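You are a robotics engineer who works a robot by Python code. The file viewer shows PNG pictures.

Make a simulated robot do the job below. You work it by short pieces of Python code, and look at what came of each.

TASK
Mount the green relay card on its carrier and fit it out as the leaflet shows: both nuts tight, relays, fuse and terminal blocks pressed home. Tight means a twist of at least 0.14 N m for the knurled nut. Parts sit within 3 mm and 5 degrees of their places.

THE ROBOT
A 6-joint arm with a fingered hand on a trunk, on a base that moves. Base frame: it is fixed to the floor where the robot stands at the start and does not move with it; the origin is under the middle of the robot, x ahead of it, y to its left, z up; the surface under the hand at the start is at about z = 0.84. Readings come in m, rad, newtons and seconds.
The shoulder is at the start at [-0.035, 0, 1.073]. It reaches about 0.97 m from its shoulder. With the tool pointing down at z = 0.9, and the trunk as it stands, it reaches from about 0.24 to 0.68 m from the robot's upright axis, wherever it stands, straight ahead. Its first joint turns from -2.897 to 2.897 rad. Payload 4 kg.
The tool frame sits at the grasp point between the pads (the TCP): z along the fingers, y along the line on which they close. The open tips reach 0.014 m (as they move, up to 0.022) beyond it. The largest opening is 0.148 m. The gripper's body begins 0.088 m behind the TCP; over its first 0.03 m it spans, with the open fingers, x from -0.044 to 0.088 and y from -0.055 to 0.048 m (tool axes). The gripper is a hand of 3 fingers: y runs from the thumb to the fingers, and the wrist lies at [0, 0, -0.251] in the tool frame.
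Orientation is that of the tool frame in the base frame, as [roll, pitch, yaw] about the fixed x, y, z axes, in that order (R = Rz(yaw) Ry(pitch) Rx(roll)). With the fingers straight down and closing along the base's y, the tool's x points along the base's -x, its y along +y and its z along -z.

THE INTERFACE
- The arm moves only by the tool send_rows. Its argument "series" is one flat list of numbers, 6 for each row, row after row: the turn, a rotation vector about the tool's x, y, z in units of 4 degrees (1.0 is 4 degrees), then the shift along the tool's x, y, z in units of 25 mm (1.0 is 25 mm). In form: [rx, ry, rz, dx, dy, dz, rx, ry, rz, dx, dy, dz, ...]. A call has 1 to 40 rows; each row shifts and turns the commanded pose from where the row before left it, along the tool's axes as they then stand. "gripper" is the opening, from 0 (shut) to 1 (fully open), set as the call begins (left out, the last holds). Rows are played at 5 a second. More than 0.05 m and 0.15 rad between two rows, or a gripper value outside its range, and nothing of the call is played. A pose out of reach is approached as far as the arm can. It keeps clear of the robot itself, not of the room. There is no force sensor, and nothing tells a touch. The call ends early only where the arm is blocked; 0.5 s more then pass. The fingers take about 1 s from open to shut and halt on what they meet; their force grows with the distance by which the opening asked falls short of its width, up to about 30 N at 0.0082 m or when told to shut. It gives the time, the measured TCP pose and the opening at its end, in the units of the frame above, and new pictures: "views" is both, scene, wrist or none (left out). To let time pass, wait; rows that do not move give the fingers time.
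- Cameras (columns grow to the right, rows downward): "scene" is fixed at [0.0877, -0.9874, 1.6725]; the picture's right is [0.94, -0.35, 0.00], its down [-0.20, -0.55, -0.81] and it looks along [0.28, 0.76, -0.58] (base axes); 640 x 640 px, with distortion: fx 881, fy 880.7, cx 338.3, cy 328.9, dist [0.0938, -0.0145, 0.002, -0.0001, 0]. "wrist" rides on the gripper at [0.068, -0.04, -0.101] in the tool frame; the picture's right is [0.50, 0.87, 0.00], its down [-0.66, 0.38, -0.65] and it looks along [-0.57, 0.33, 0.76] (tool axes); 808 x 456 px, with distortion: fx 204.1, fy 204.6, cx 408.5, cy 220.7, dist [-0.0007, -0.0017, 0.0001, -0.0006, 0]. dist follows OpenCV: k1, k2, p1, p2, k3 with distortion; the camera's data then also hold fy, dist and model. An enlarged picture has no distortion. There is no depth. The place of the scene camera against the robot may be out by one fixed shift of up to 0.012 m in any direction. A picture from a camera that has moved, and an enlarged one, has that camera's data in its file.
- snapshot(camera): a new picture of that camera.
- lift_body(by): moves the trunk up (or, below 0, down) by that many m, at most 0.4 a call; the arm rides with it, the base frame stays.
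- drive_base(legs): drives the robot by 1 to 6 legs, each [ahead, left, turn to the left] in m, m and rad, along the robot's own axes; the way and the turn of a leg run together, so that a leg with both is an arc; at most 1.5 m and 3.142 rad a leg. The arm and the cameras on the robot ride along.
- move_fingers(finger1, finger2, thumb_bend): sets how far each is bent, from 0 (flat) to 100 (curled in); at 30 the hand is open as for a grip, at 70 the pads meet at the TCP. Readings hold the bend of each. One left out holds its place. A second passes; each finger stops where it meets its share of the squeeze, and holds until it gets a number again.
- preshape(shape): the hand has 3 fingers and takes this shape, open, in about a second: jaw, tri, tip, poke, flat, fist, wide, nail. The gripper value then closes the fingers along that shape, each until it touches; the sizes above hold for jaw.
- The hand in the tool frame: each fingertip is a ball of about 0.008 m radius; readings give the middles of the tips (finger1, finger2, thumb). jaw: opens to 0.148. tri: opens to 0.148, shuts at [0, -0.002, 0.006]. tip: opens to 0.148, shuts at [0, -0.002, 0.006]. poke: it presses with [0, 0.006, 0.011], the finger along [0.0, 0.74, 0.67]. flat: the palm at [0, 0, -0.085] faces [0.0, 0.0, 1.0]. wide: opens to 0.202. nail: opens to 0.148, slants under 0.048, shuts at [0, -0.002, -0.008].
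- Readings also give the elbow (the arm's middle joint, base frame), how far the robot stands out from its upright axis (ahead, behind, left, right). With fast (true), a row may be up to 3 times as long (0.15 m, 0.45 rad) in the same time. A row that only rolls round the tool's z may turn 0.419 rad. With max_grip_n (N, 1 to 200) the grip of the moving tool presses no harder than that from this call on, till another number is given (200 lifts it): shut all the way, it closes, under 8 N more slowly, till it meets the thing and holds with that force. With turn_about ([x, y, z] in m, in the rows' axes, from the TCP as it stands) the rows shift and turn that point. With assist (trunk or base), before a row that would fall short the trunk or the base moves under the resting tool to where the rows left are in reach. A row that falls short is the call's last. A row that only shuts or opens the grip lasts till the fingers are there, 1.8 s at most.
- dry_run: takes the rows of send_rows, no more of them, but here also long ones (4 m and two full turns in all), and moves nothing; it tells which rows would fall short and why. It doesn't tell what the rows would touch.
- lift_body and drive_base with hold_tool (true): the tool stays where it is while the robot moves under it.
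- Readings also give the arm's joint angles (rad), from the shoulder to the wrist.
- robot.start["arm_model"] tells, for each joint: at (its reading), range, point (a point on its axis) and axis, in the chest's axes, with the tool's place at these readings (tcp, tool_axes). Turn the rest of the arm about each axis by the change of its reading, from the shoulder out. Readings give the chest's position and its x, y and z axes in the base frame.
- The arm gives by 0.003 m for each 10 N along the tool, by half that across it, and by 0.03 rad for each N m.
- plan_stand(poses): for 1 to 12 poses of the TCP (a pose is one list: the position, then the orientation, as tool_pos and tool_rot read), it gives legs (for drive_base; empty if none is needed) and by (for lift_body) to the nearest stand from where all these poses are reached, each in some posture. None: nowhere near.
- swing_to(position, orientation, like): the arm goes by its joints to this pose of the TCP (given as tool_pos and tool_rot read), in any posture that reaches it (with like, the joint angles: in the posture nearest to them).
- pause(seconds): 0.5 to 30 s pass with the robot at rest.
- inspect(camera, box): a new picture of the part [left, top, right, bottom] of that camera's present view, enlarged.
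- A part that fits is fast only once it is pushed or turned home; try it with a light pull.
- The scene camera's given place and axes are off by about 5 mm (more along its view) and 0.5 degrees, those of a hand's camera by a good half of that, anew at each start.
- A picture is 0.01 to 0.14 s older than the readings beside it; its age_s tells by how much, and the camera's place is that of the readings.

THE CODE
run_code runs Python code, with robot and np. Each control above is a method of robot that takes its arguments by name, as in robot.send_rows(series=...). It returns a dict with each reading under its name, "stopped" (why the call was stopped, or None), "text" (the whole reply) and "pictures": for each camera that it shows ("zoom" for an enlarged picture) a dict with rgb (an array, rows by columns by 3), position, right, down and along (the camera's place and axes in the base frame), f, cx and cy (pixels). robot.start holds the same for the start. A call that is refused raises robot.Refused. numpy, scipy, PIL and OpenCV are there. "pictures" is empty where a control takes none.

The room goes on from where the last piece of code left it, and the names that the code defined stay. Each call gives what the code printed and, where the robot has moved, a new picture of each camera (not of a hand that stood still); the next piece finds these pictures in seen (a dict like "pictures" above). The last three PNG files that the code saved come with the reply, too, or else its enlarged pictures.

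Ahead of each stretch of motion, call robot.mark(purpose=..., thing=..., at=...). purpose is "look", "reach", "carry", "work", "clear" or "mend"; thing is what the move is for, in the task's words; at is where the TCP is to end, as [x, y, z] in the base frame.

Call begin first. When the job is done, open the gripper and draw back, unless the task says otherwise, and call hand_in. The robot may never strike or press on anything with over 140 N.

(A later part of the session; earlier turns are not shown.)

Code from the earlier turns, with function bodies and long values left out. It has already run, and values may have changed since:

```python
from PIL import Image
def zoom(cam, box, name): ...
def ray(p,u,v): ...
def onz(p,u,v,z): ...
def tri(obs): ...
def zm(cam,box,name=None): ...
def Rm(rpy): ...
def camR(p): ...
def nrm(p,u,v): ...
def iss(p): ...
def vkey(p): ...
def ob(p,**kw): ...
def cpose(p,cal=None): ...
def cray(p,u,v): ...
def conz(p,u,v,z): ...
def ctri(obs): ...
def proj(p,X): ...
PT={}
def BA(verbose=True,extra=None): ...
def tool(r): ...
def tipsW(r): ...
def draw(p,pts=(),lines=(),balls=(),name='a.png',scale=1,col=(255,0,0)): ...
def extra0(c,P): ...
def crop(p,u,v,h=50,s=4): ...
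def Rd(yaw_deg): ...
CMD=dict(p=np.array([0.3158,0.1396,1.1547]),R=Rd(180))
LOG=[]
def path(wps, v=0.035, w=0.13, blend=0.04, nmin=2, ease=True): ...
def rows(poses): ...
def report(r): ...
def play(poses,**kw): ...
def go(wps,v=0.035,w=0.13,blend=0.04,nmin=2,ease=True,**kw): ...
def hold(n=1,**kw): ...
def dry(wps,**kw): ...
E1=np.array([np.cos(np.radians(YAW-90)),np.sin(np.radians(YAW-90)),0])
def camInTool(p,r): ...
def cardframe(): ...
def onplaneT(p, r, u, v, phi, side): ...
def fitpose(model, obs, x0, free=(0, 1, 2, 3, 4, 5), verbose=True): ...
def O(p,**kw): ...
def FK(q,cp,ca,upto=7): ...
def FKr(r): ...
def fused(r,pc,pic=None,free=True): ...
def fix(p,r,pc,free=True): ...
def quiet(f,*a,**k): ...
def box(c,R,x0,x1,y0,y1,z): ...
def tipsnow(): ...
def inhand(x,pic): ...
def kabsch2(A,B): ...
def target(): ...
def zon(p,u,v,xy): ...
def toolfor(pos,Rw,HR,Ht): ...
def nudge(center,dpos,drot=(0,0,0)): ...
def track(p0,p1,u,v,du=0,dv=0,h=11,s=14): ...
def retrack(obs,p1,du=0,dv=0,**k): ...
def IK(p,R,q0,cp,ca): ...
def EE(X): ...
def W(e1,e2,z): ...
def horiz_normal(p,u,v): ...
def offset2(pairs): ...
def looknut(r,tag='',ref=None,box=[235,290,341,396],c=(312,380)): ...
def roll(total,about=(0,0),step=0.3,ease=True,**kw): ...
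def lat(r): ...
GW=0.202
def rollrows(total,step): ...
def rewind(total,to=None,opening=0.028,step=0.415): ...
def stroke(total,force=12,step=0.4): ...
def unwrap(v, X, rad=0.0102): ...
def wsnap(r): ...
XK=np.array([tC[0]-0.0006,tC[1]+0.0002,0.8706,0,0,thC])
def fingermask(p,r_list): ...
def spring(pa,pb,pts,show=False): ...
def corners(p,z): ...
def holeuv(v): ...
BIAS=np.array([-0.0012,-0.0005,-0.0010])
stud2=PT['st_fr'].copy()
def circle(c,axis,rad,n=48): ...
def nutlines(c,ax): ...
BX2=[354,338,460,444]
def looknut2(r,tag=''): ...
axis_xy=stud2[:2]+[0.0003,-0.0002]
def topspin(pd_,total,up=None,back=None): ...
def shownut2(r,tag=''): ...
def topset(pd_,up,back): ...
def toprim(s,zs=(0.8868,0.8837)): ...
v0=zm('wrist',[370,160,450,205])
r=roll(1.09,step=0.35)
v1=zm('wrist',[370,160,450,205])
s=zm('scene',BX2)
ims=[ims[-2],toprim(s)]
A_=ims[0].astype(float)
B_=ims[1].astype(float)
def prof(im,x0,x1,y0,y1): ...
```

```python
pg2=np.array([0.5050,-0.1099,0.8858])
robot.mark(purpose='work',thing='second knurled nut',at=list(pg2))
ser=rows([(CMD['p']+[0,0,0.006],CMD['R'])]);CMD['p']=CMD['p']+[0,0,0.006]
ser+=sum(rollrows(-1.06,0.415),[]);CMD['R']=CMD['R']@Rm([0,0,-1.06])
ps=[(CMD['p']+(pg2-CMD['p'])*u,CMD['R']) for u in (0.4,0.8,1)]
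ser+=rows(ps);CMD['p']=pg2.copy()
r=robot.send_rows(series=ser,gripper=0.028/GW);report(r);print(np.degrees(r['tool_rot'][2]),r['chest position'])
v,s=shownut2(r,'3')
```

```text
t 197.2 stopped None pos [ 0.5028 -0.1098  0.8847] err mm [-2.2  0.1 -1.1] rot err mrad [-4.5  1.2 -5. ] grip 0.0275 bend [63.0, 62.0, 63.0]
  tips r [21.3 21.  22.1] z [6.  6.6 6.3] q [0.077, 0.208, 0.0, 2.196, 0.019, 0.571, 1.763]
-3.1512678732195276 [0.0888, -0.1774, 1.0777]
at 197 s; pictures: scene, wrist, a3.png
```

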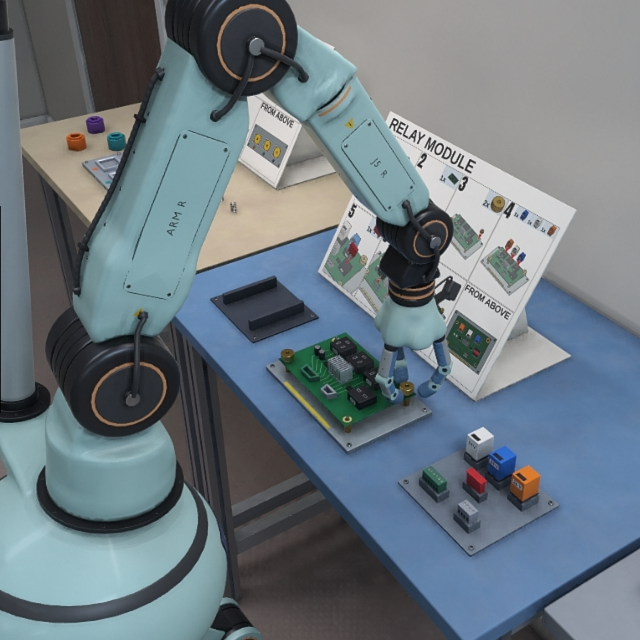

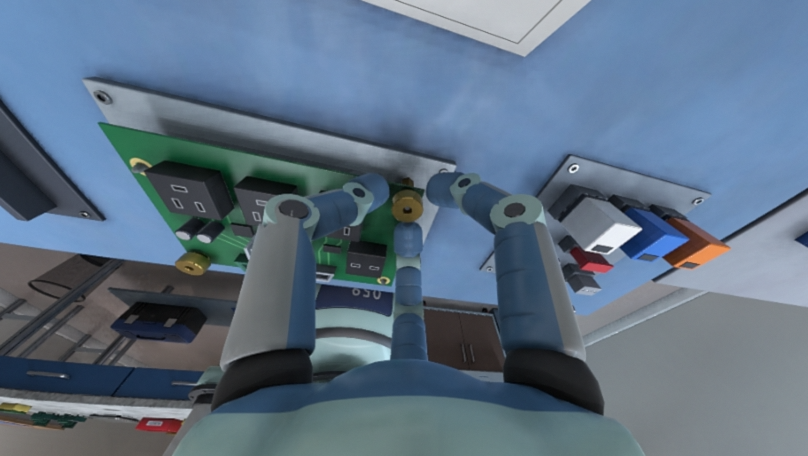

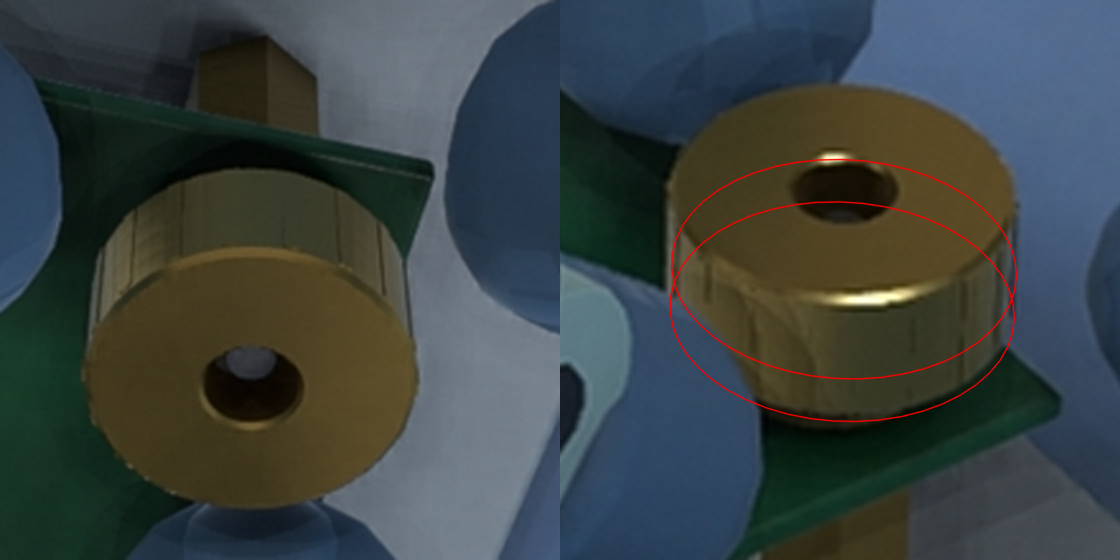

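```python
r=hold(2,gripper=0.0,max_grip_n=200);print(lat(r));q0=r['joint angles'][-1]
v0=zm('wrist',[370,170,450,225]);s0=zm('scene',BX2)
r=roll(0.7,step=0.175,ease=False);print(lat(r),r['joint angles'][-1]-q0)
v1=zm('wrist',[370,170,450,225]);s1=zm('scene',BX2)
Image.fromarray(np.clip(np.vstack([v0['rgb'],v1['rgb']]).astype(float)*1.6,0,255).astype(np.uint8)).save('b.png')
Image.fromarray(np.hstack([toprim(s0),toprim(s1)])).save('a.png')
```

```text
t 198.6 stopped None pos [ 0.5035 -0.1105  0.8849] err mm [-1.5 -0.6 -0.9] rot err mrad [-4.6 -0.8 -5. ] grip 0.0165 bend [67.0, 67.0, 66.0]
  tips r [13.7 15.  14.1] z [4.4 5.2 4.5] q [0.075, 0.209, 0.0, 2.197, 0.017, 0.567, 1.766]
[0.4 0.1 0.8]
t 200.6 stopped None pos [ 0.5047 -0.1112  0.885 ] err mm [-0.3 -1.3 -0.8] rot err mrad [ 0.5 -3.2  3. ] grip 0.0164 bend [68.0, 66.0, 66.0]
  tips r [12.8 16.3 14.1] z [4.6 5.2 4.5] q [0.08, 0.209, 0.0, 2.199, 0.026, 0.562, 2.447]
[-2.   0.6  0.8] 0.681
at 201 s; pictures: scene, wrist, b.png, a.png
```

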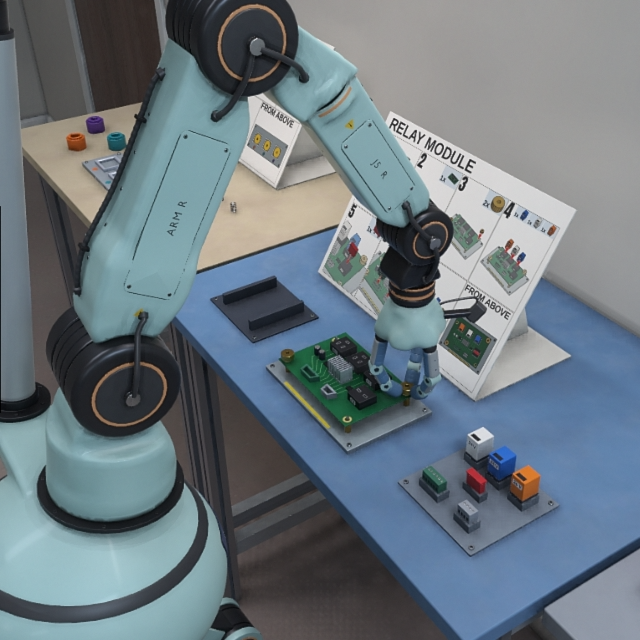

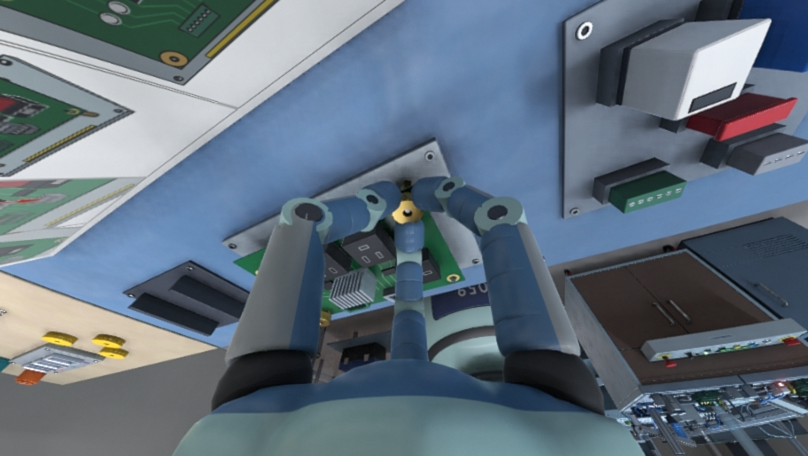

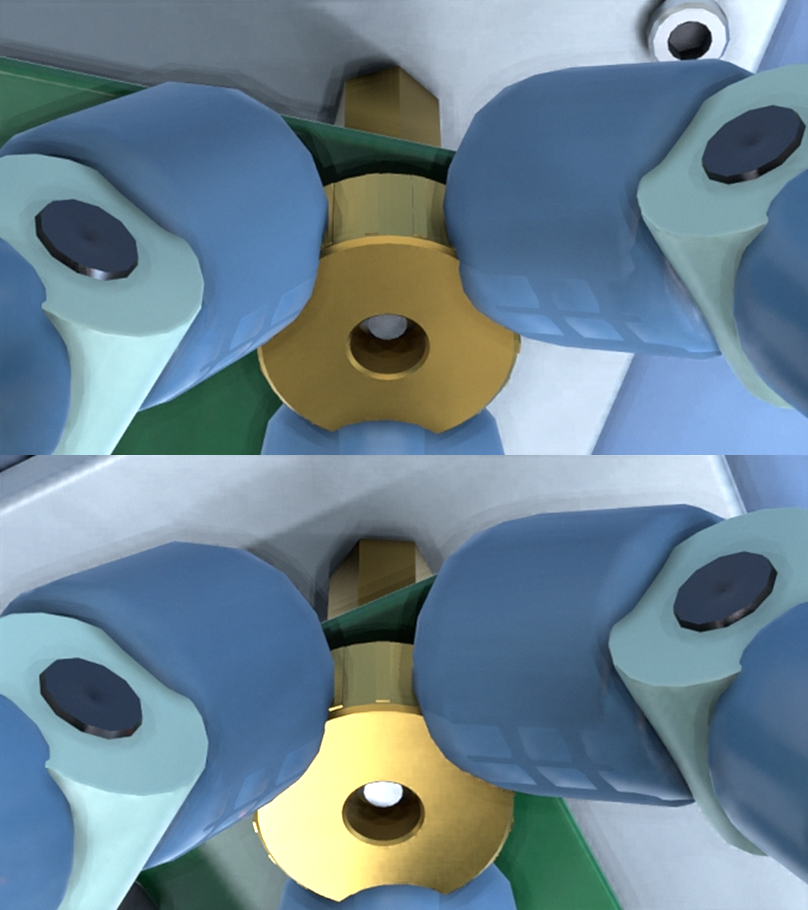

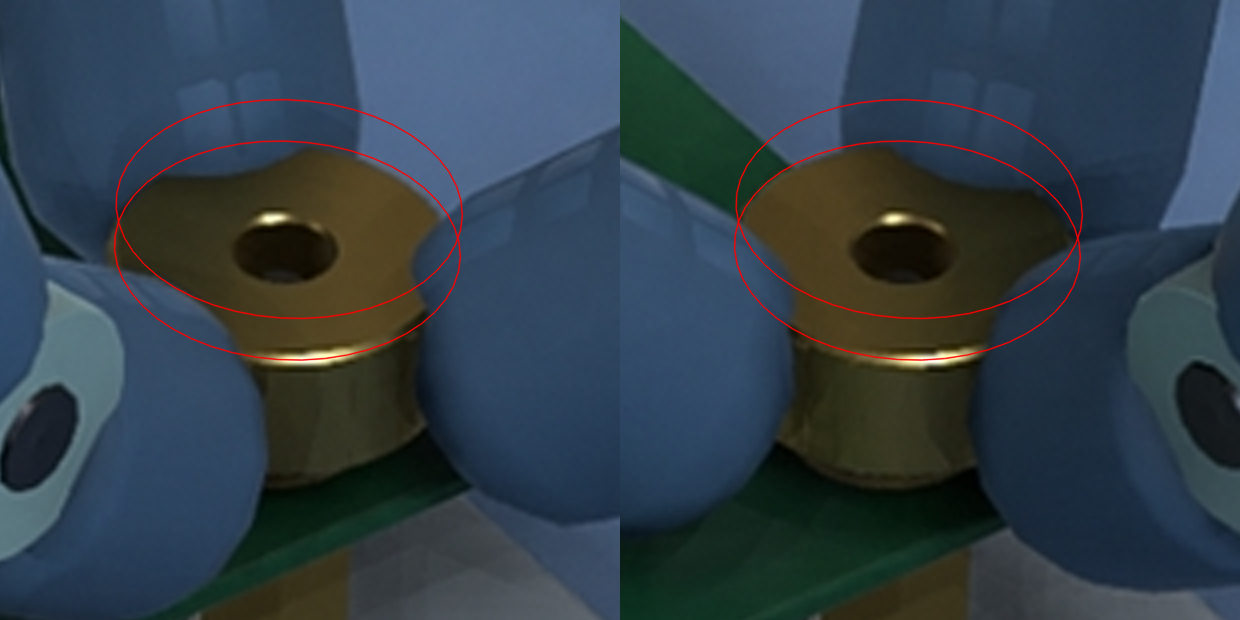

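```python
def twist(total=0.85,back=None):
    r=rewind(back if back is not None else total)
    r=hold(1,gripper=0.0,max_grip_n=200);l0=lat(r);print('  lat0',l0);q0=r['joint angles'][-1]
    v0=zm('wrist',[370,170,450,225])
    r=roll(total,step=0.2,ease=False);print('  lat',lat(r),'dq',round(r['joint angles'][-1]-q0,3),'yaw',np.degrees(r['tool_rot'][2]))
    v1=zm('wrist',[370,170,450,225])
    Image.fromarray(np.clip(np.vstack([v0['rgb'],v1['rgb']]).astype(float)*1.6,0,255).astype(np.uint8)).save('b.png')
    return r
r=twist(0.85,back=0.77)
```

```text
t 203.2 stopped None pos [ 0.5048 -0.1096  0.8843] err mm [-0.2  0.3 -1.5] rot err mrad [ 2.6 -2.  -2. ] grip 0.0289 bend [62.0, 63.0, 62.0]
  tips r [22.5 21.9 20. ] z [5.7 4.4 5.8] q [0.08, 0.209, 0.0, 2.197, 0.03, 0.565, 1.681]
t 204.3 stopped None pos [ 0.5049 -0.1094  0.8838] err mm [-0.1  0.5 -2. ] rot err mrad [ 2.6 -2.  -3. ] grip 0.0167 bend [67.0, 66.0, 66.0]
  tips r [14.  15.4 14.2] z [4.9 5.2 4.7] q [0.079, 0.209, 0.0, 2.197, 0.028, 0.564, 1.682]
  lat0 [-0.1 -0.1 -0.4]
t 205.9 stopped None pos [ 0.5065 -0.1118  0.8831] err mm [ 1.5 -1.9 -2.7] rot err mrad [ 1.9  0.9 -8. ] grip 0.0167 bend [70.0, 67.0, 66.0]
  tips r [12.1 16.3 13.6] z [3.7 3.6 4. ] q [0.082, 0.213, 0.0, 2.194, 0.028, 0.564, 2.534]
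  lat [-6.7 -6.6  0.2] dq 0.852 yaw -48.013863231962986
at 206 s; pictures: scene, wrist, b.png
```

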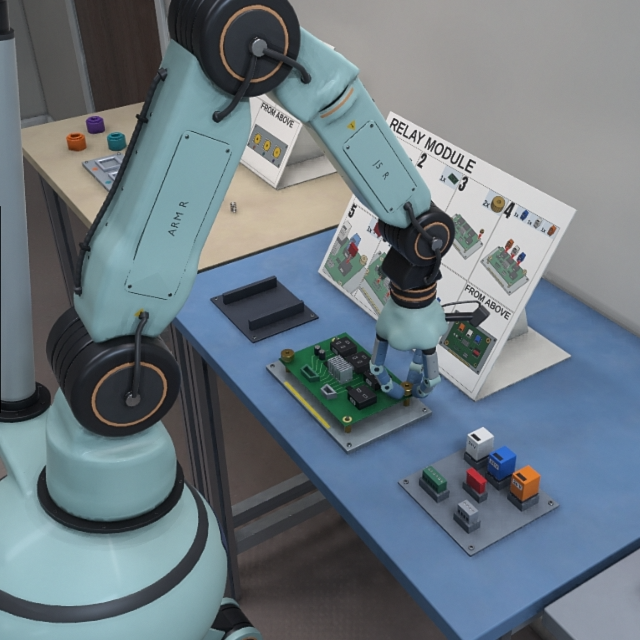

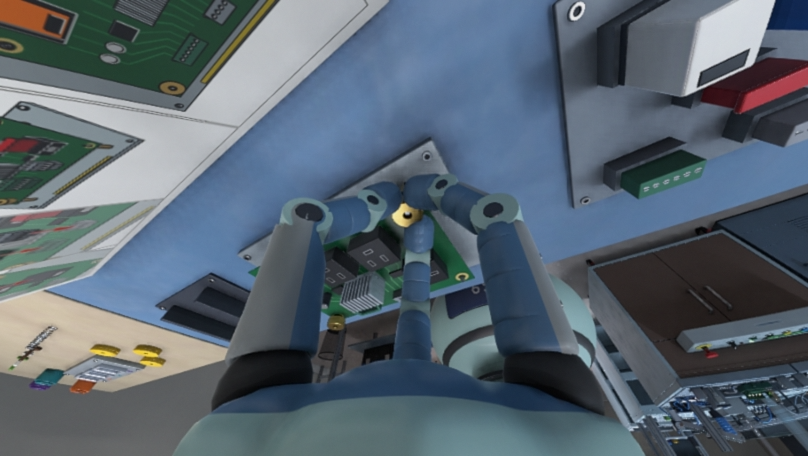

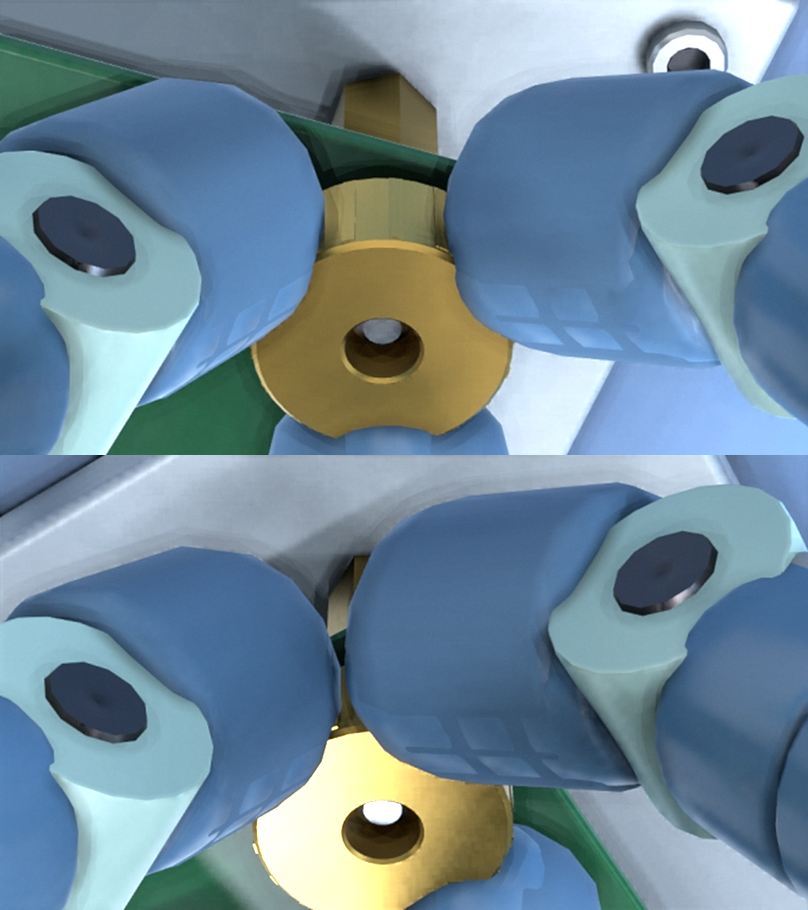

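```python
for c,R_,rr in LOG[:60]:
    T=np.array(rr['fingertips'])*1000
    print(rr['time'],np.round(EE(np.array(rr['tool_pos'])),4),round(np.degrees(rr['tool_rot'][2])),rr['shape'],rr['grip_width'],rr['bend'],T.round(0).astype(int).tolist())
```

```text
0.9 [0.3396 0.0647 1.1544] 180 wide 0.2016 [5.0, 5.0, 0.0] [[95, 55, -12], [-94, 55, -13], [0, -109, -12]]
4.2 [0.4459 0.1148 0.9114] 103 wide 0.2015 [4.0, 4.0, 0.0] [[97, 55, -12], [-96, 55, -12], [0, -108, -12]]
5.7 [0.4452 0.1132 0.8655] 103 wide 0.1767 [17.0, 17.0, 9.0] [[84, 49, -4], [-84, 49, -4], [0, -98, -5]]
7.2 [0.4455 0.1126 0.8627] 103 wide 0.153 [31.0, 32.0, 16.0] [[68, 40, 6], [-68, 40, 6], [0, -95, -2]]
8.7 [0.4446 0.1136 0.8948] 103 wide 0.0932 [47.0, 47.0, 42.0] [[44, 26, 6], [-43, 25, 6], [0, -62, 6]]
12.1 [0.4375 0.1157 0.8806] 103 wide 0.0986 [43.0, 43.0, 44.0] [[50, 29, 6], [-50, 27, 6], [0, -57, 7]]
14.0 [0.4376 0.1159 0.8806] 103 wide 0.0806 [50.0, 49.0, 47.0] [[39, 24, 5], [-39, 25, 6], [0, -51, 6]]
15.5 [0.4389 0.1157 0.9111] 103 wide 0.0765 [50.0, 50.0, 49.0] [[39, 22, 6], [-40, 24, 6], [0, -48, 5]]
17.4 [0.4431 0.123  0.8833] 108 wide 0.0971 [43.0, 43.0, 44.0] [[50, 29, 6], [-50, 28, 6], [0, -58, 6]]
19.1 [0.443  0.1231 0.8835] 108 wide 0.0766 [52.0, 52.0, 47.0] [[34, 24, 6], [-34, 24, 5], [0, -51, 6]]
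20.6 [0.4428 0.1228 0.9129] 108 wide 0.0714 [52.0, 52.0, 50.0] [[36, 22, 7], [-36, 21, 6], [0, -46, 6]]
21.8 [0.4426 0.1227 0.9127] 108 fingers 0.08 [42.0, 52.0, 47.0] [[52, 30, 6], [-36, 21, 6], [0, -50, 6]]
24.5 [0.4387 0.0999 0.9063] -179 fingers 0.0801 [42.0, 52.0, 47.0] [[52, 30, 6], [-36, 21, 6], [0, -50, 6]]
25.8 [0.442  0.0998 0.8822] -179 fingers 0.0801 [42.0, 52.0, 47.0] [[52, 30, 6], [-36, 21, 6], [0, -50, 6]]
27.1 [0.4424 0.0999 0.8832] -179 fingers 0.0516 [49.0, 52.0, 58.0] [[40, 24, 6], [-33, 21, 10], [0, -29, 5]]
28.3 [0.4426 0.099  0.8889] -179 fingers 0.0535 [53.0, 58.0, 55.0] [[35, 20, 6], [-24, 14, 9], [0, -38, 7]]
29.9 [0.4425 0.099  0.8889] -179 fingers 0.0487 [52.0, 65.0, 57.0] [[36, 20, 6], [-13, 9, 8], [0, -32, 6]]
33.9 [0.4703 0.1215 0.9128] 71 fingers 0.0487 [52.0, 66.0, 57.0] [[36, 20, 6], [-12, 7, 8], [0, -32, 6]]
35.1 [0.4702 0.1215 0.9127] 71 fingers 0.0667 [60.0, 68.0, 42.0] [[20, 12, 8], [-10, 6, 7], [0, -67, 7]]
35.6 [0.4702 0.1215 0.9127] 71 fingers 0.0662 [67.0, 68.0, 37.0] [[12, 6, 6], [-10, 6, 7], [0, -74, 7]]
37.3 [0.4692 0.1221 0.8807] 71 fingers 0.0775 [68.0, 68.0, 33.0] [[10, 6, 6], [-11, 6, 5], [1, -86, 4]]
38.0 [0.4707 0.1251 0.882 ] 71 fingers 0.0733 [68.0, 68.0, 33.0] [[10, 6, 6], [-11, 6, 5], [0, -81, 6]]
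39.1 [0.4704 0.1264 0.8828] 71 fingers 0.0592 [66.0, 67.0, 47.0] [[11, 8, 7], [-10, 9, 7], [0, -64, 8]]
40.1 [0.4704 0.1264 0.8829] 71 fingers 0.0593 [66.0, 67.0, 47.0] [[11, 8, 7], [-10, 9, 7], [0, -64, 8]]
41.4 [0.469  0.1251 0.8909] 71 fingers 0.0591 [66.0, 67.0, 47.0] [[11, 8, 7], [-10, 9, 7], [0, -64, 8]]
44.5 [ 0.4588 -0.1362  0.9055] 105 fingers 0.0591 [66.0, 67.0, 47.0] [[11, 8, 7], [-10, 9, 7], [0, -64, 8]]
45.6 [ 0.4548 -0.1324  0.8995] 105 fingers 0.0591 [66.0, 67.0, 47.0] [[11, 8, 7], [-10, 9, 7], [0, -64, 8]]
46.9 [ 0.4575 -0.1337  0.894 ] 105 fingers 0.0591 [66.0, 66.0, 47.0] [[11, 9, 7], [-10, 9, 7], [0, -64, 8]]
48.0 [ 0.456  -0.1348  0.8885] 105 fingers 0.0591 [66.0, 66.0, 47.0] [[11, 9, 7], [-10, 9, 7], [0, -64, 8]]
49.3 [ 0.4595 -0.1333  0.8866] 105 fingers 0.0723 [68.0, 67.0, 35.0] [[10, 7, 7], [-10, 8, 7], [-1, -80, 5]]
50.4 [ 0.4604 -0.1342  0.891 ] 105 fingers 0.0778 [68.0, 66.0, 33.0] [[9, 6, 5], [-14, 6, 6], [0, -87, 5]]
51.9 [ 0.4618 -0.1341  0.9246] 105 fingers 0.0609 [70.0, 68.0, 38.0] [[8, 2, 5], [-10, 6, 6], [0, -73, 6]]
54.0 [ 0.4644 -0.3289  0.945 ] 100 wide 0.0393 [59.0, 59.0, 60.0] [[24, 14, 6], [-24, 14, 6], [0, -28, 7]]
56.5 [ 0.6374 -0.4065  0.9472] 113 wide 0.0393 [59.0, 59.0, 60.0] [[24, 14, 6], [-24, 14, 6], [0, -28, 7]]
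57.9 [ 0.6363 -0.4042  0.8559] 113 wide 0.0393 [59.0, 59.0, 60.0] [[24, 14, 6], [-24, 14, 6], [0, -28, 7]]
60.3 [ 0.6795 -0.3472  0.8874] 165 wide 0.0393 [59.0, 59.0, 60.0] [[24, 14, 6], [-24, 14, 6], [0, -28, 7]]
61.5 [ 0.6802 -0.3457  0.8581] 165 wide 0.0393 [59.0, 59.0, 60.0] [[24, 14, 6], [-24, 14, 6], [0, -28, 7]]
63.2 [ 0.6825 -0.3473  0.8554] 165 wide 0.0147 [66.0, 66.0, 67.0] [[14, 8, 6], [-14, 8, 5], [-1, -13, 6]]
64.5 [ 0.6828 -0.3473  0.8746] 165 wide 0.0148 [66.0, 66.0, 67.0] [[13, 8, 6], [-14, 9, 4], [0, -12, 5]]
68.7 [ 0.361  -0.0624  0.8985] 104 wide 0.0143 [66.0, 65.0, 67.0] [[13, 9, 6], [-15, 9, 7], [0, -12, 5]]
69.8 [ 0.3637 -0.0611  0.8982] 104 wide 0.0143 [66.0, 65.0, 67.0] [[13, 9, 6], [-15, 10, 6], [0, -12, 5]]
70.9 [ 0.3637 -0.0603  0.8918] 104 wide 0.0143 [66.0, 65.0, 67.0] [[13, 9, 6], [-14, 9, 6], [0, -12, 5]]
72.0 [ 0.3635 -0.0599  0.8882] 104 wide 0.014 [66.0, 65.0, 67.0] [[13, 9, 6], [-14, 9, 6], [0, -12, 5]]
73.3 [ 0.3619 -0.0597  0.8872] 104 wide 0.0148 [66.0, 65.0, 67.0] [[13, 9, 5], [-14, 9, 6], [0, -12, 4]]
75.9 [ 0.3692 -0.0582  0.8872] -25 wide 0.0151 [66.0, 65.0, 67.0] [[12, 10, 5], [-14, 10, 6], [0, -11, 6]]
79.7 [ 0.3669 -0.0599  0.8884] -64 wide 0.0307 [62.0, 62.0, 62.0] [[18, 11, 6], [-19, 13, 5], [1, -22, 6]]
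84.6 [ 0.3674 -0.0597  0.8881] -25 wide 0.0165 [66.0, 66.0, 65.0] [[13, 8, 6], [-14, 7, 4], [0, -15, 5]]
89.1 [ 0.3654 -0.0602  0.8872] -64 wide 0.0272 [62.0, 62.0, 62.0] [[19, 11, 6], [-19, 10, 6], [0, -21, 6]]
93.4 [ 0.3653 -0.0599  0.8876] -25 wide 0.0166 [66.0, 66.0, 65.0] [[13, 8, 6], [-13, 8, 6], [0, -16, 5]]
97.9 [ 0.3665 -0.0602  0.8879] -64 wide 0.028 [62.0, 62.0, 62.0] [[19, 11, 6], [-19, 11, 7], [0, -21, 6]]
102.2 [ 0.3653 -0.0603  0.8867] -25 wide 0.0153 [66.0, 66.0, 65.0] [[12, 9, 6], [-13, 7, 5], [0, -15, 4]]
107.1 [ 0.3661 -0.0607  0.8862] -64 wide 0.0293 [63.0, 62.0, 62.0] [[19, 11, 6], [-20, 11, 6], [0, -22, 6]]
111.2 [ 0.3667 -0.0588  0.8842] -25 wide 0.0165 [66.0, 66.0, 66.0] [[14, 8, 5], [-15, 7, 5], [0, -14, 5]]
115.7 [ 0.3665 -0.0596  0.8851] -64 wide 0.029 [63.0, 63.0, 62.0] [[19, 10, 7], [-19, 11, 6], [0, -22, 5]]
119.8 [ 0.3669 -0.0592  0.8856] -25 wide 0.0171 [67.0, 67.0, 66.0] [[16, 4, 5], [-14, 5, 5], [0, -12, 4]]
122.5 [ 0.366  -0.0606  0.8849] 96 wide 0.0283 [62.0, 63.0, 62.0] [[21, 11, 6], [-18, 11, 5], [0, -21, 6]]
124.0 [ 0.3657 -0.0606  0.8834] 95 wide 0.0185 [67.0, 67.0, 65.0] [[12, 7, 4], [-12, 8, 5], [-1, -15, 5]]
125.1 [ 0.3656 -0.061   0.8832] 78 wide 0.0185 [67.0, 67.0, 65.0] [[14, 4, 6], [-11, 10, 4], [-1, -15, 5]]
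126.2 [ 0.3676 -0.0607  0.8837] 61 wide 0.018 [68.0, 67.0, 65.0] [[12, 4, 4], [-11, 10, 4], [-1, -15, 5]]
127.2 [ 0.3676 -0.0614  0.885 ] 61 wide 0.036 [60.0, 61.0, 61.0] [[23, 12, 5], [-22, 13, 6], [0, -27, 6]]
at 206 s; pictures: none, as the robot has not moved
```

```python
qt=r['joint angles'][-1]
robot.mark(purpose='clear',thing='second knurled nut',at=list(CMD['p']+[0,0,0.02]))
p0=CMD['p'].copy()
r=play([(p0,CMD['R']),(p0+[0,0,0.006],CMD['R']),(p0+[0,0,0.018],CMD['R'])],gripper=0.028/GW)
print('spring back',r['joint angles'][-1]-qt)
def cen(k): return np.mean([PT[k+'_'+c] for c in('nl','nr','fr','fl')],0)
co=cen('o');YC=0.0085
RG=Rd(103.05)
pgo=co+YC*E1+[0,0,-0.011+0.006]
hov=pgo+[0,0,0.032]-BIAS
robot.mark(purpose='reach',thing='orange relay',at=list(pgo))
wps=[(p0+[0.003,-0.012,0.052],Rd(-30)),(hov+[0,0.01,0.018],Rd(95)),(hov,RG)]
r=go(wps,v=0.035,w=0.145,gripper=0.052/GW)
v=zm('wrist',[300,110,516,290]);fix(v,r,CMD['p']);s=zm('scene',[450,415,556,521])
top=[PT['o_'+c] for c in('nl','nr','fr','fl','nl')]
draw(v,lines=[top],name='a.png');draw(s,lines=[top],balls=[(t,0.008) for t in tipsW(r)],name='b.png')
```

```text
t 207.6 stopped None pos [ 0.5036 -0.1104  0.9024] err mm [-1.4 -0.5 -1.4] rot err mrad [ 2.5 -1.2 -1. ] grip 0.0278 bend [64.0, 64.0, 63.0]
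  tips r [19.8 20.7 19.9] z [4.8 5.5 5.1] q [0.082, 0.171, 0.0, 2.185, 0.026, 0.616, 2.531]
spring back -0.0029999999999996696
t 212.2 stopped None pos [ 0.5757 -0.3252  0.9172] err mm [-0.7 -1.6 -1.6] rot err mrad [ 2.7 -3.1 -6.6] grip 0.0521 bend [56.0, 56.0, 56.0]
  tips r [33.6 33.6 34.8] z [5.2 6.1 5.2] q [0.581, 0.351, 0.0, 1.857, 0.136, 0.798, -0.661]
at 212 s; pictures: scene, wrist, a.png, b.png
```

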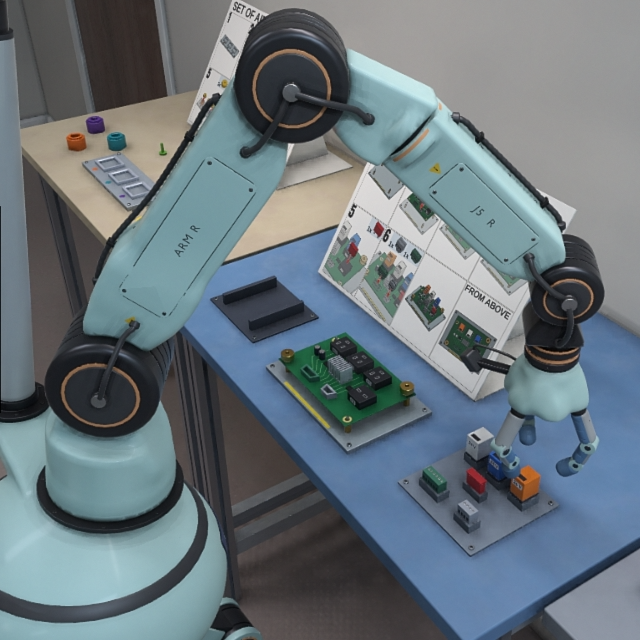

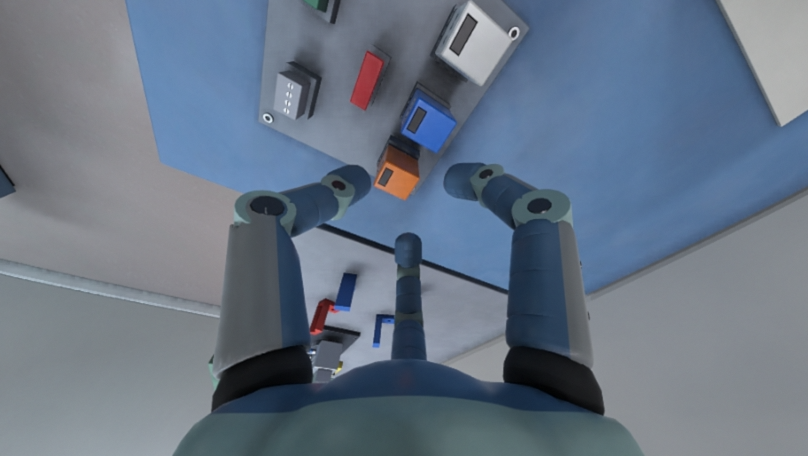

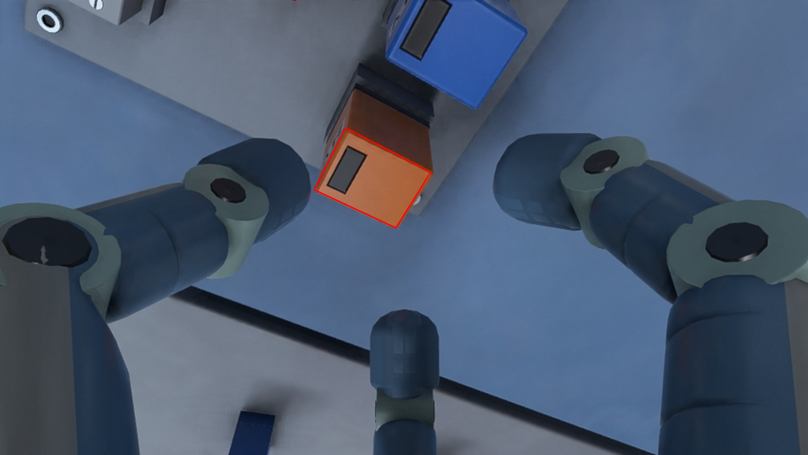

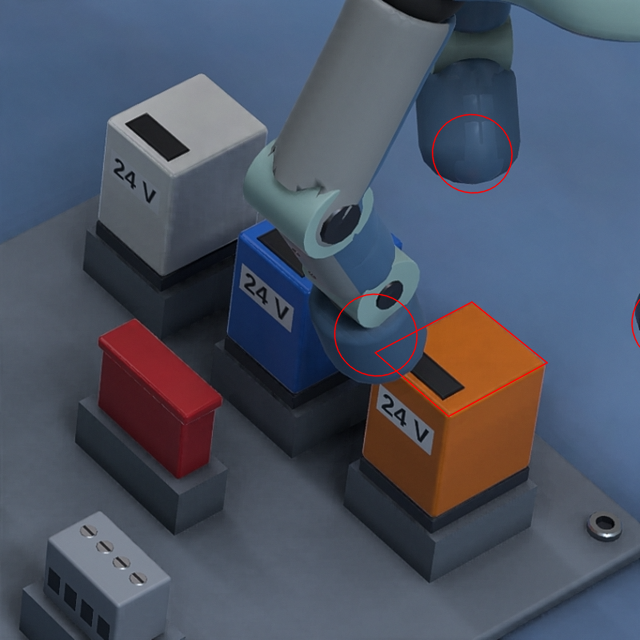

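```python
print(pgo,CMD['p'])
tgt=pgo-np.array([-0.0008,-0.0008,-0.0013])
r=go([(tgt,RG)],v=0.014)
s=zm('scene',[470,425,576,531]);Image.fromarray(s['rgb']).save('c.png')
r=hold(1,gripper=0.0,max_grip_n=200);print(np.array(r['fingertips'])*1000,lat(r))
v=zm('wrist',[330,140,490,260]);fix(v,r,CMD['p'],free=False);s=zm('scene',[470,425,576,531])
draw(v,lines=[top],name='a.png');draw(s,lines=[top],balls=[(t,0.008) for t in tipsW(r)],name='b.png')
vg,sg=v,s
```

```text
[ 0.5752 -0.3241  0.8858] [ 0.5764 -0.3236  0.9188]
t 213.7 stopped None pos [ 0.5759 -0.3249  0.8854] err mm [-0.1 -1.6 -1.7] rot err mrad [ 3.3 -0.9 -9.6] grip 0.0521 bend [56.0, 56.0, 56.0]
  tips r [33.6 33.6 34.8] z [5.2 6.1 5.2] q [0.574, 0.407, 0.0, 1.878, 0.145, 0.721, -0.667]
t 215.4 stopped None pos [ 0.5754 -0.3249  0.885 ] err mm [-0.6 -1.6 -2.1] rot err mrad [ 2.8  1.2 -9.6] grip 0.0297 bend [70.0, 69.0, 59.0]
  tips r [10.2 12.6 27.2] z [1.3 2.6 5.4] q [0.576, 0.407, 0.0, 1.878, 0.145, 0.721, -0.667]
[[  8.2   6.    1.3]
 [ -8.7   9.1   2.6]
 [  0.  -27.2   5.4]] [ 1.1 -3.5 -0. ]
at 215 s; pictures: scene, wrist, c.png, a.png, b.png
```

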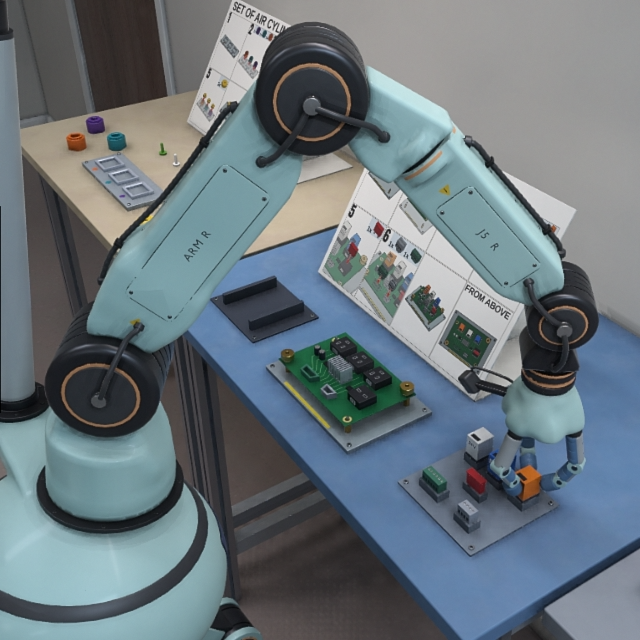

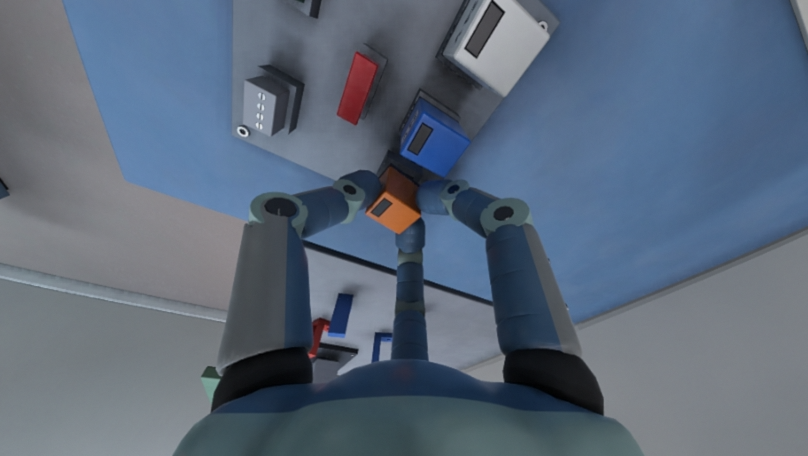

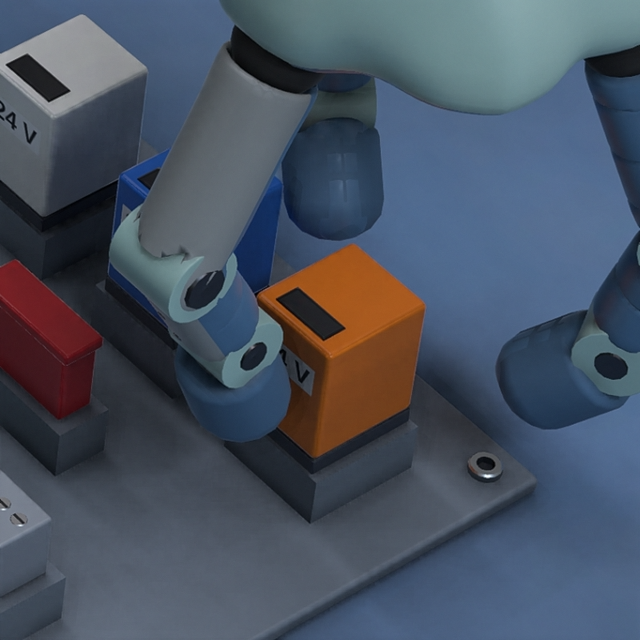

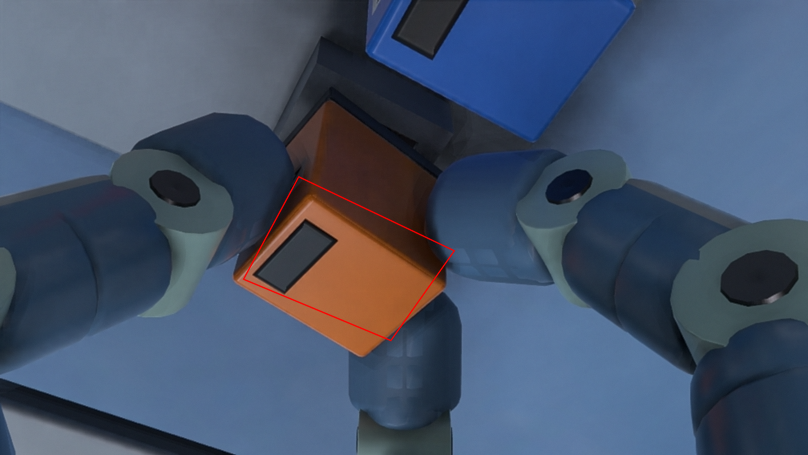

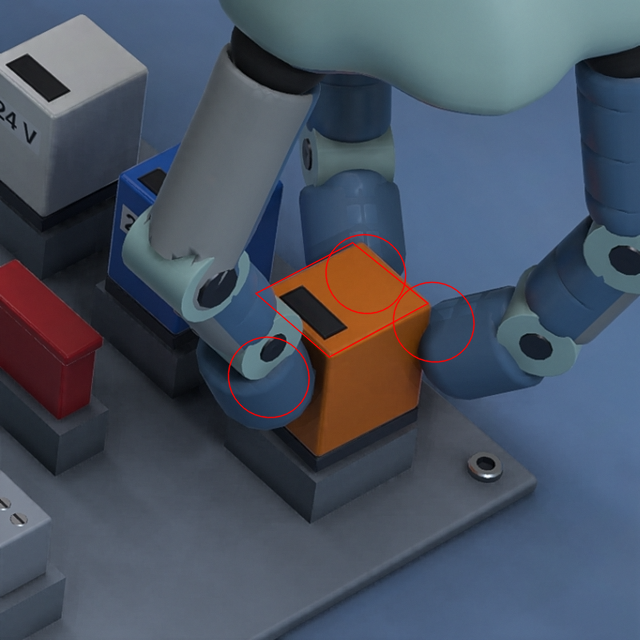

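```python
robot.mark(purpose='carry',thing='orange relay',at=list(W(0.455,-0.092,0.915)))
p0=CMD['p'].copy()
r=play([(p0+[0,0,z],RG) for z in (0.003,0.009,0.017,0.027,0.036,0.04)]);print(np.array(r['fingertips'])*1000,lat(r))
v=zm('wrist',[330,140,490,260]);fix(v,r,CMD['p'],free=True);s=zm('scene',[480,410,586,516])
Image.fromarray(v['rgb']).save('a.png');Image.fromarray(s['rgb']).save('b.png')
```

```text
t 217.1 stopped None pos [ 0.575  -0.3243  0.9252] err mm [-1.  -1.  -1.9] rot err mrad [ 4.5 -1.6 -1.6] grip 0.0287 bend [71.0, 70.0, 59.0]
  tips r [ 7.2 12.5 27.2] z [2.3 2.8 5.4] q [0.581, 0.337, 0.0, 1.855, 0.133, 0.812, -0.663]
[[  6.3   3.5   2.3]
 [ -6.9  10.4   2.8]
 [  0.  -27.2   5.4]] [-0.1 -5.6 -0. ]
at 217 s; pictures: scene, wrist, a.png, b.png
```

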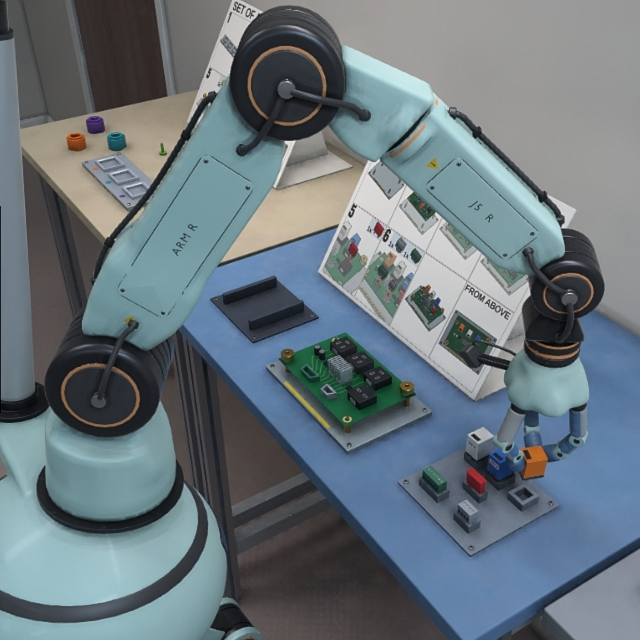

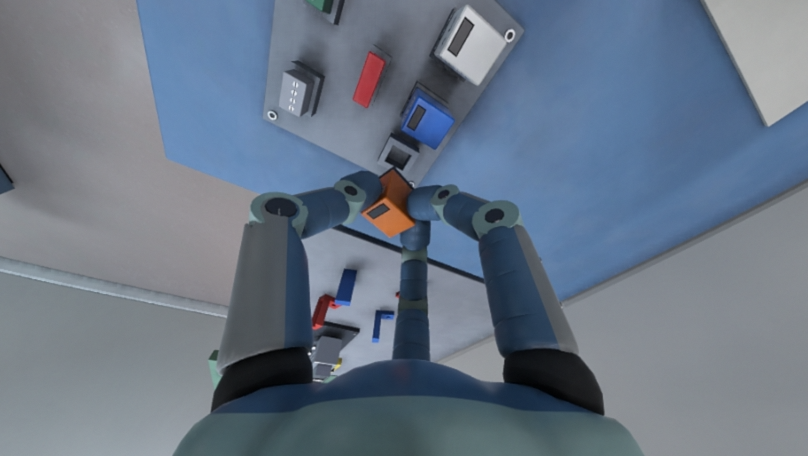

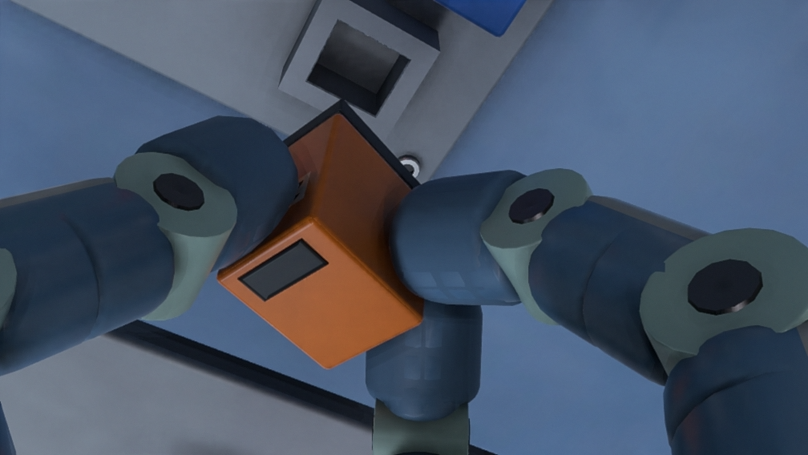

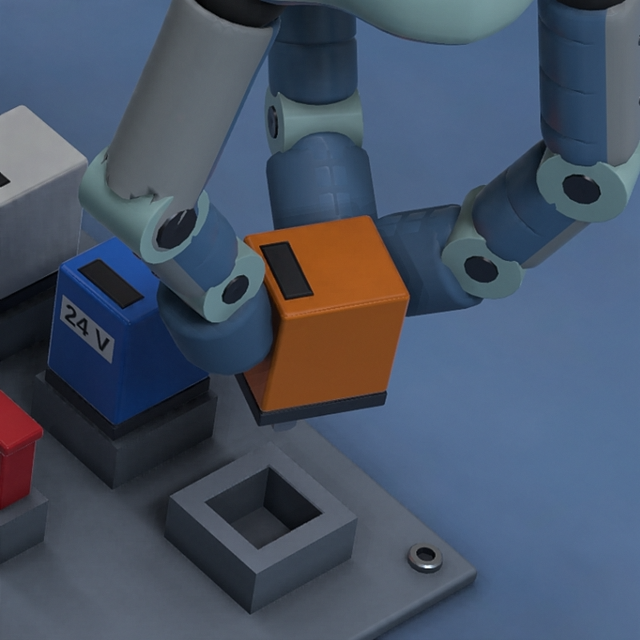

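```python
RT=Rm([0,0,np.radians(13.05)])
for uv in [(274,298),(298,286),(345,327),(322,340)]:
    print((RT.T@(conz(sg,*uv,0.8911)-co)*1000).round(2))
print('base',zon(sg,318,473,PT['o_nr']),zon(sg,318,459,PT['o_nr']),zon(sg,408,427,PT['o_fr']))
v1,s1=v,s
v2=zm('wrist',[330,140,490,260]);s2=zm('scene',[480,410,586,516])
print(np.abs(v2['rgb'].astype(int)-v1['rgb']).mean())
Image.fromarray(crop(s2,325,325,125,4)).save('a.png');Image.fromarray(crop(v2,325,235,145,4)).save('b.png')
```

```text
[-11.36   7.43   0.3 ]
[-5.02  7.25  0.3 ]
[-5.14 -6.61  0.3 ]
[-11.45  -6.71   0.3 ]
base 0.8576661932593453 0.8616204314235832 0.8552550132216015
2.116348420556341
at 217 s; pictures: a.png, b.png
```

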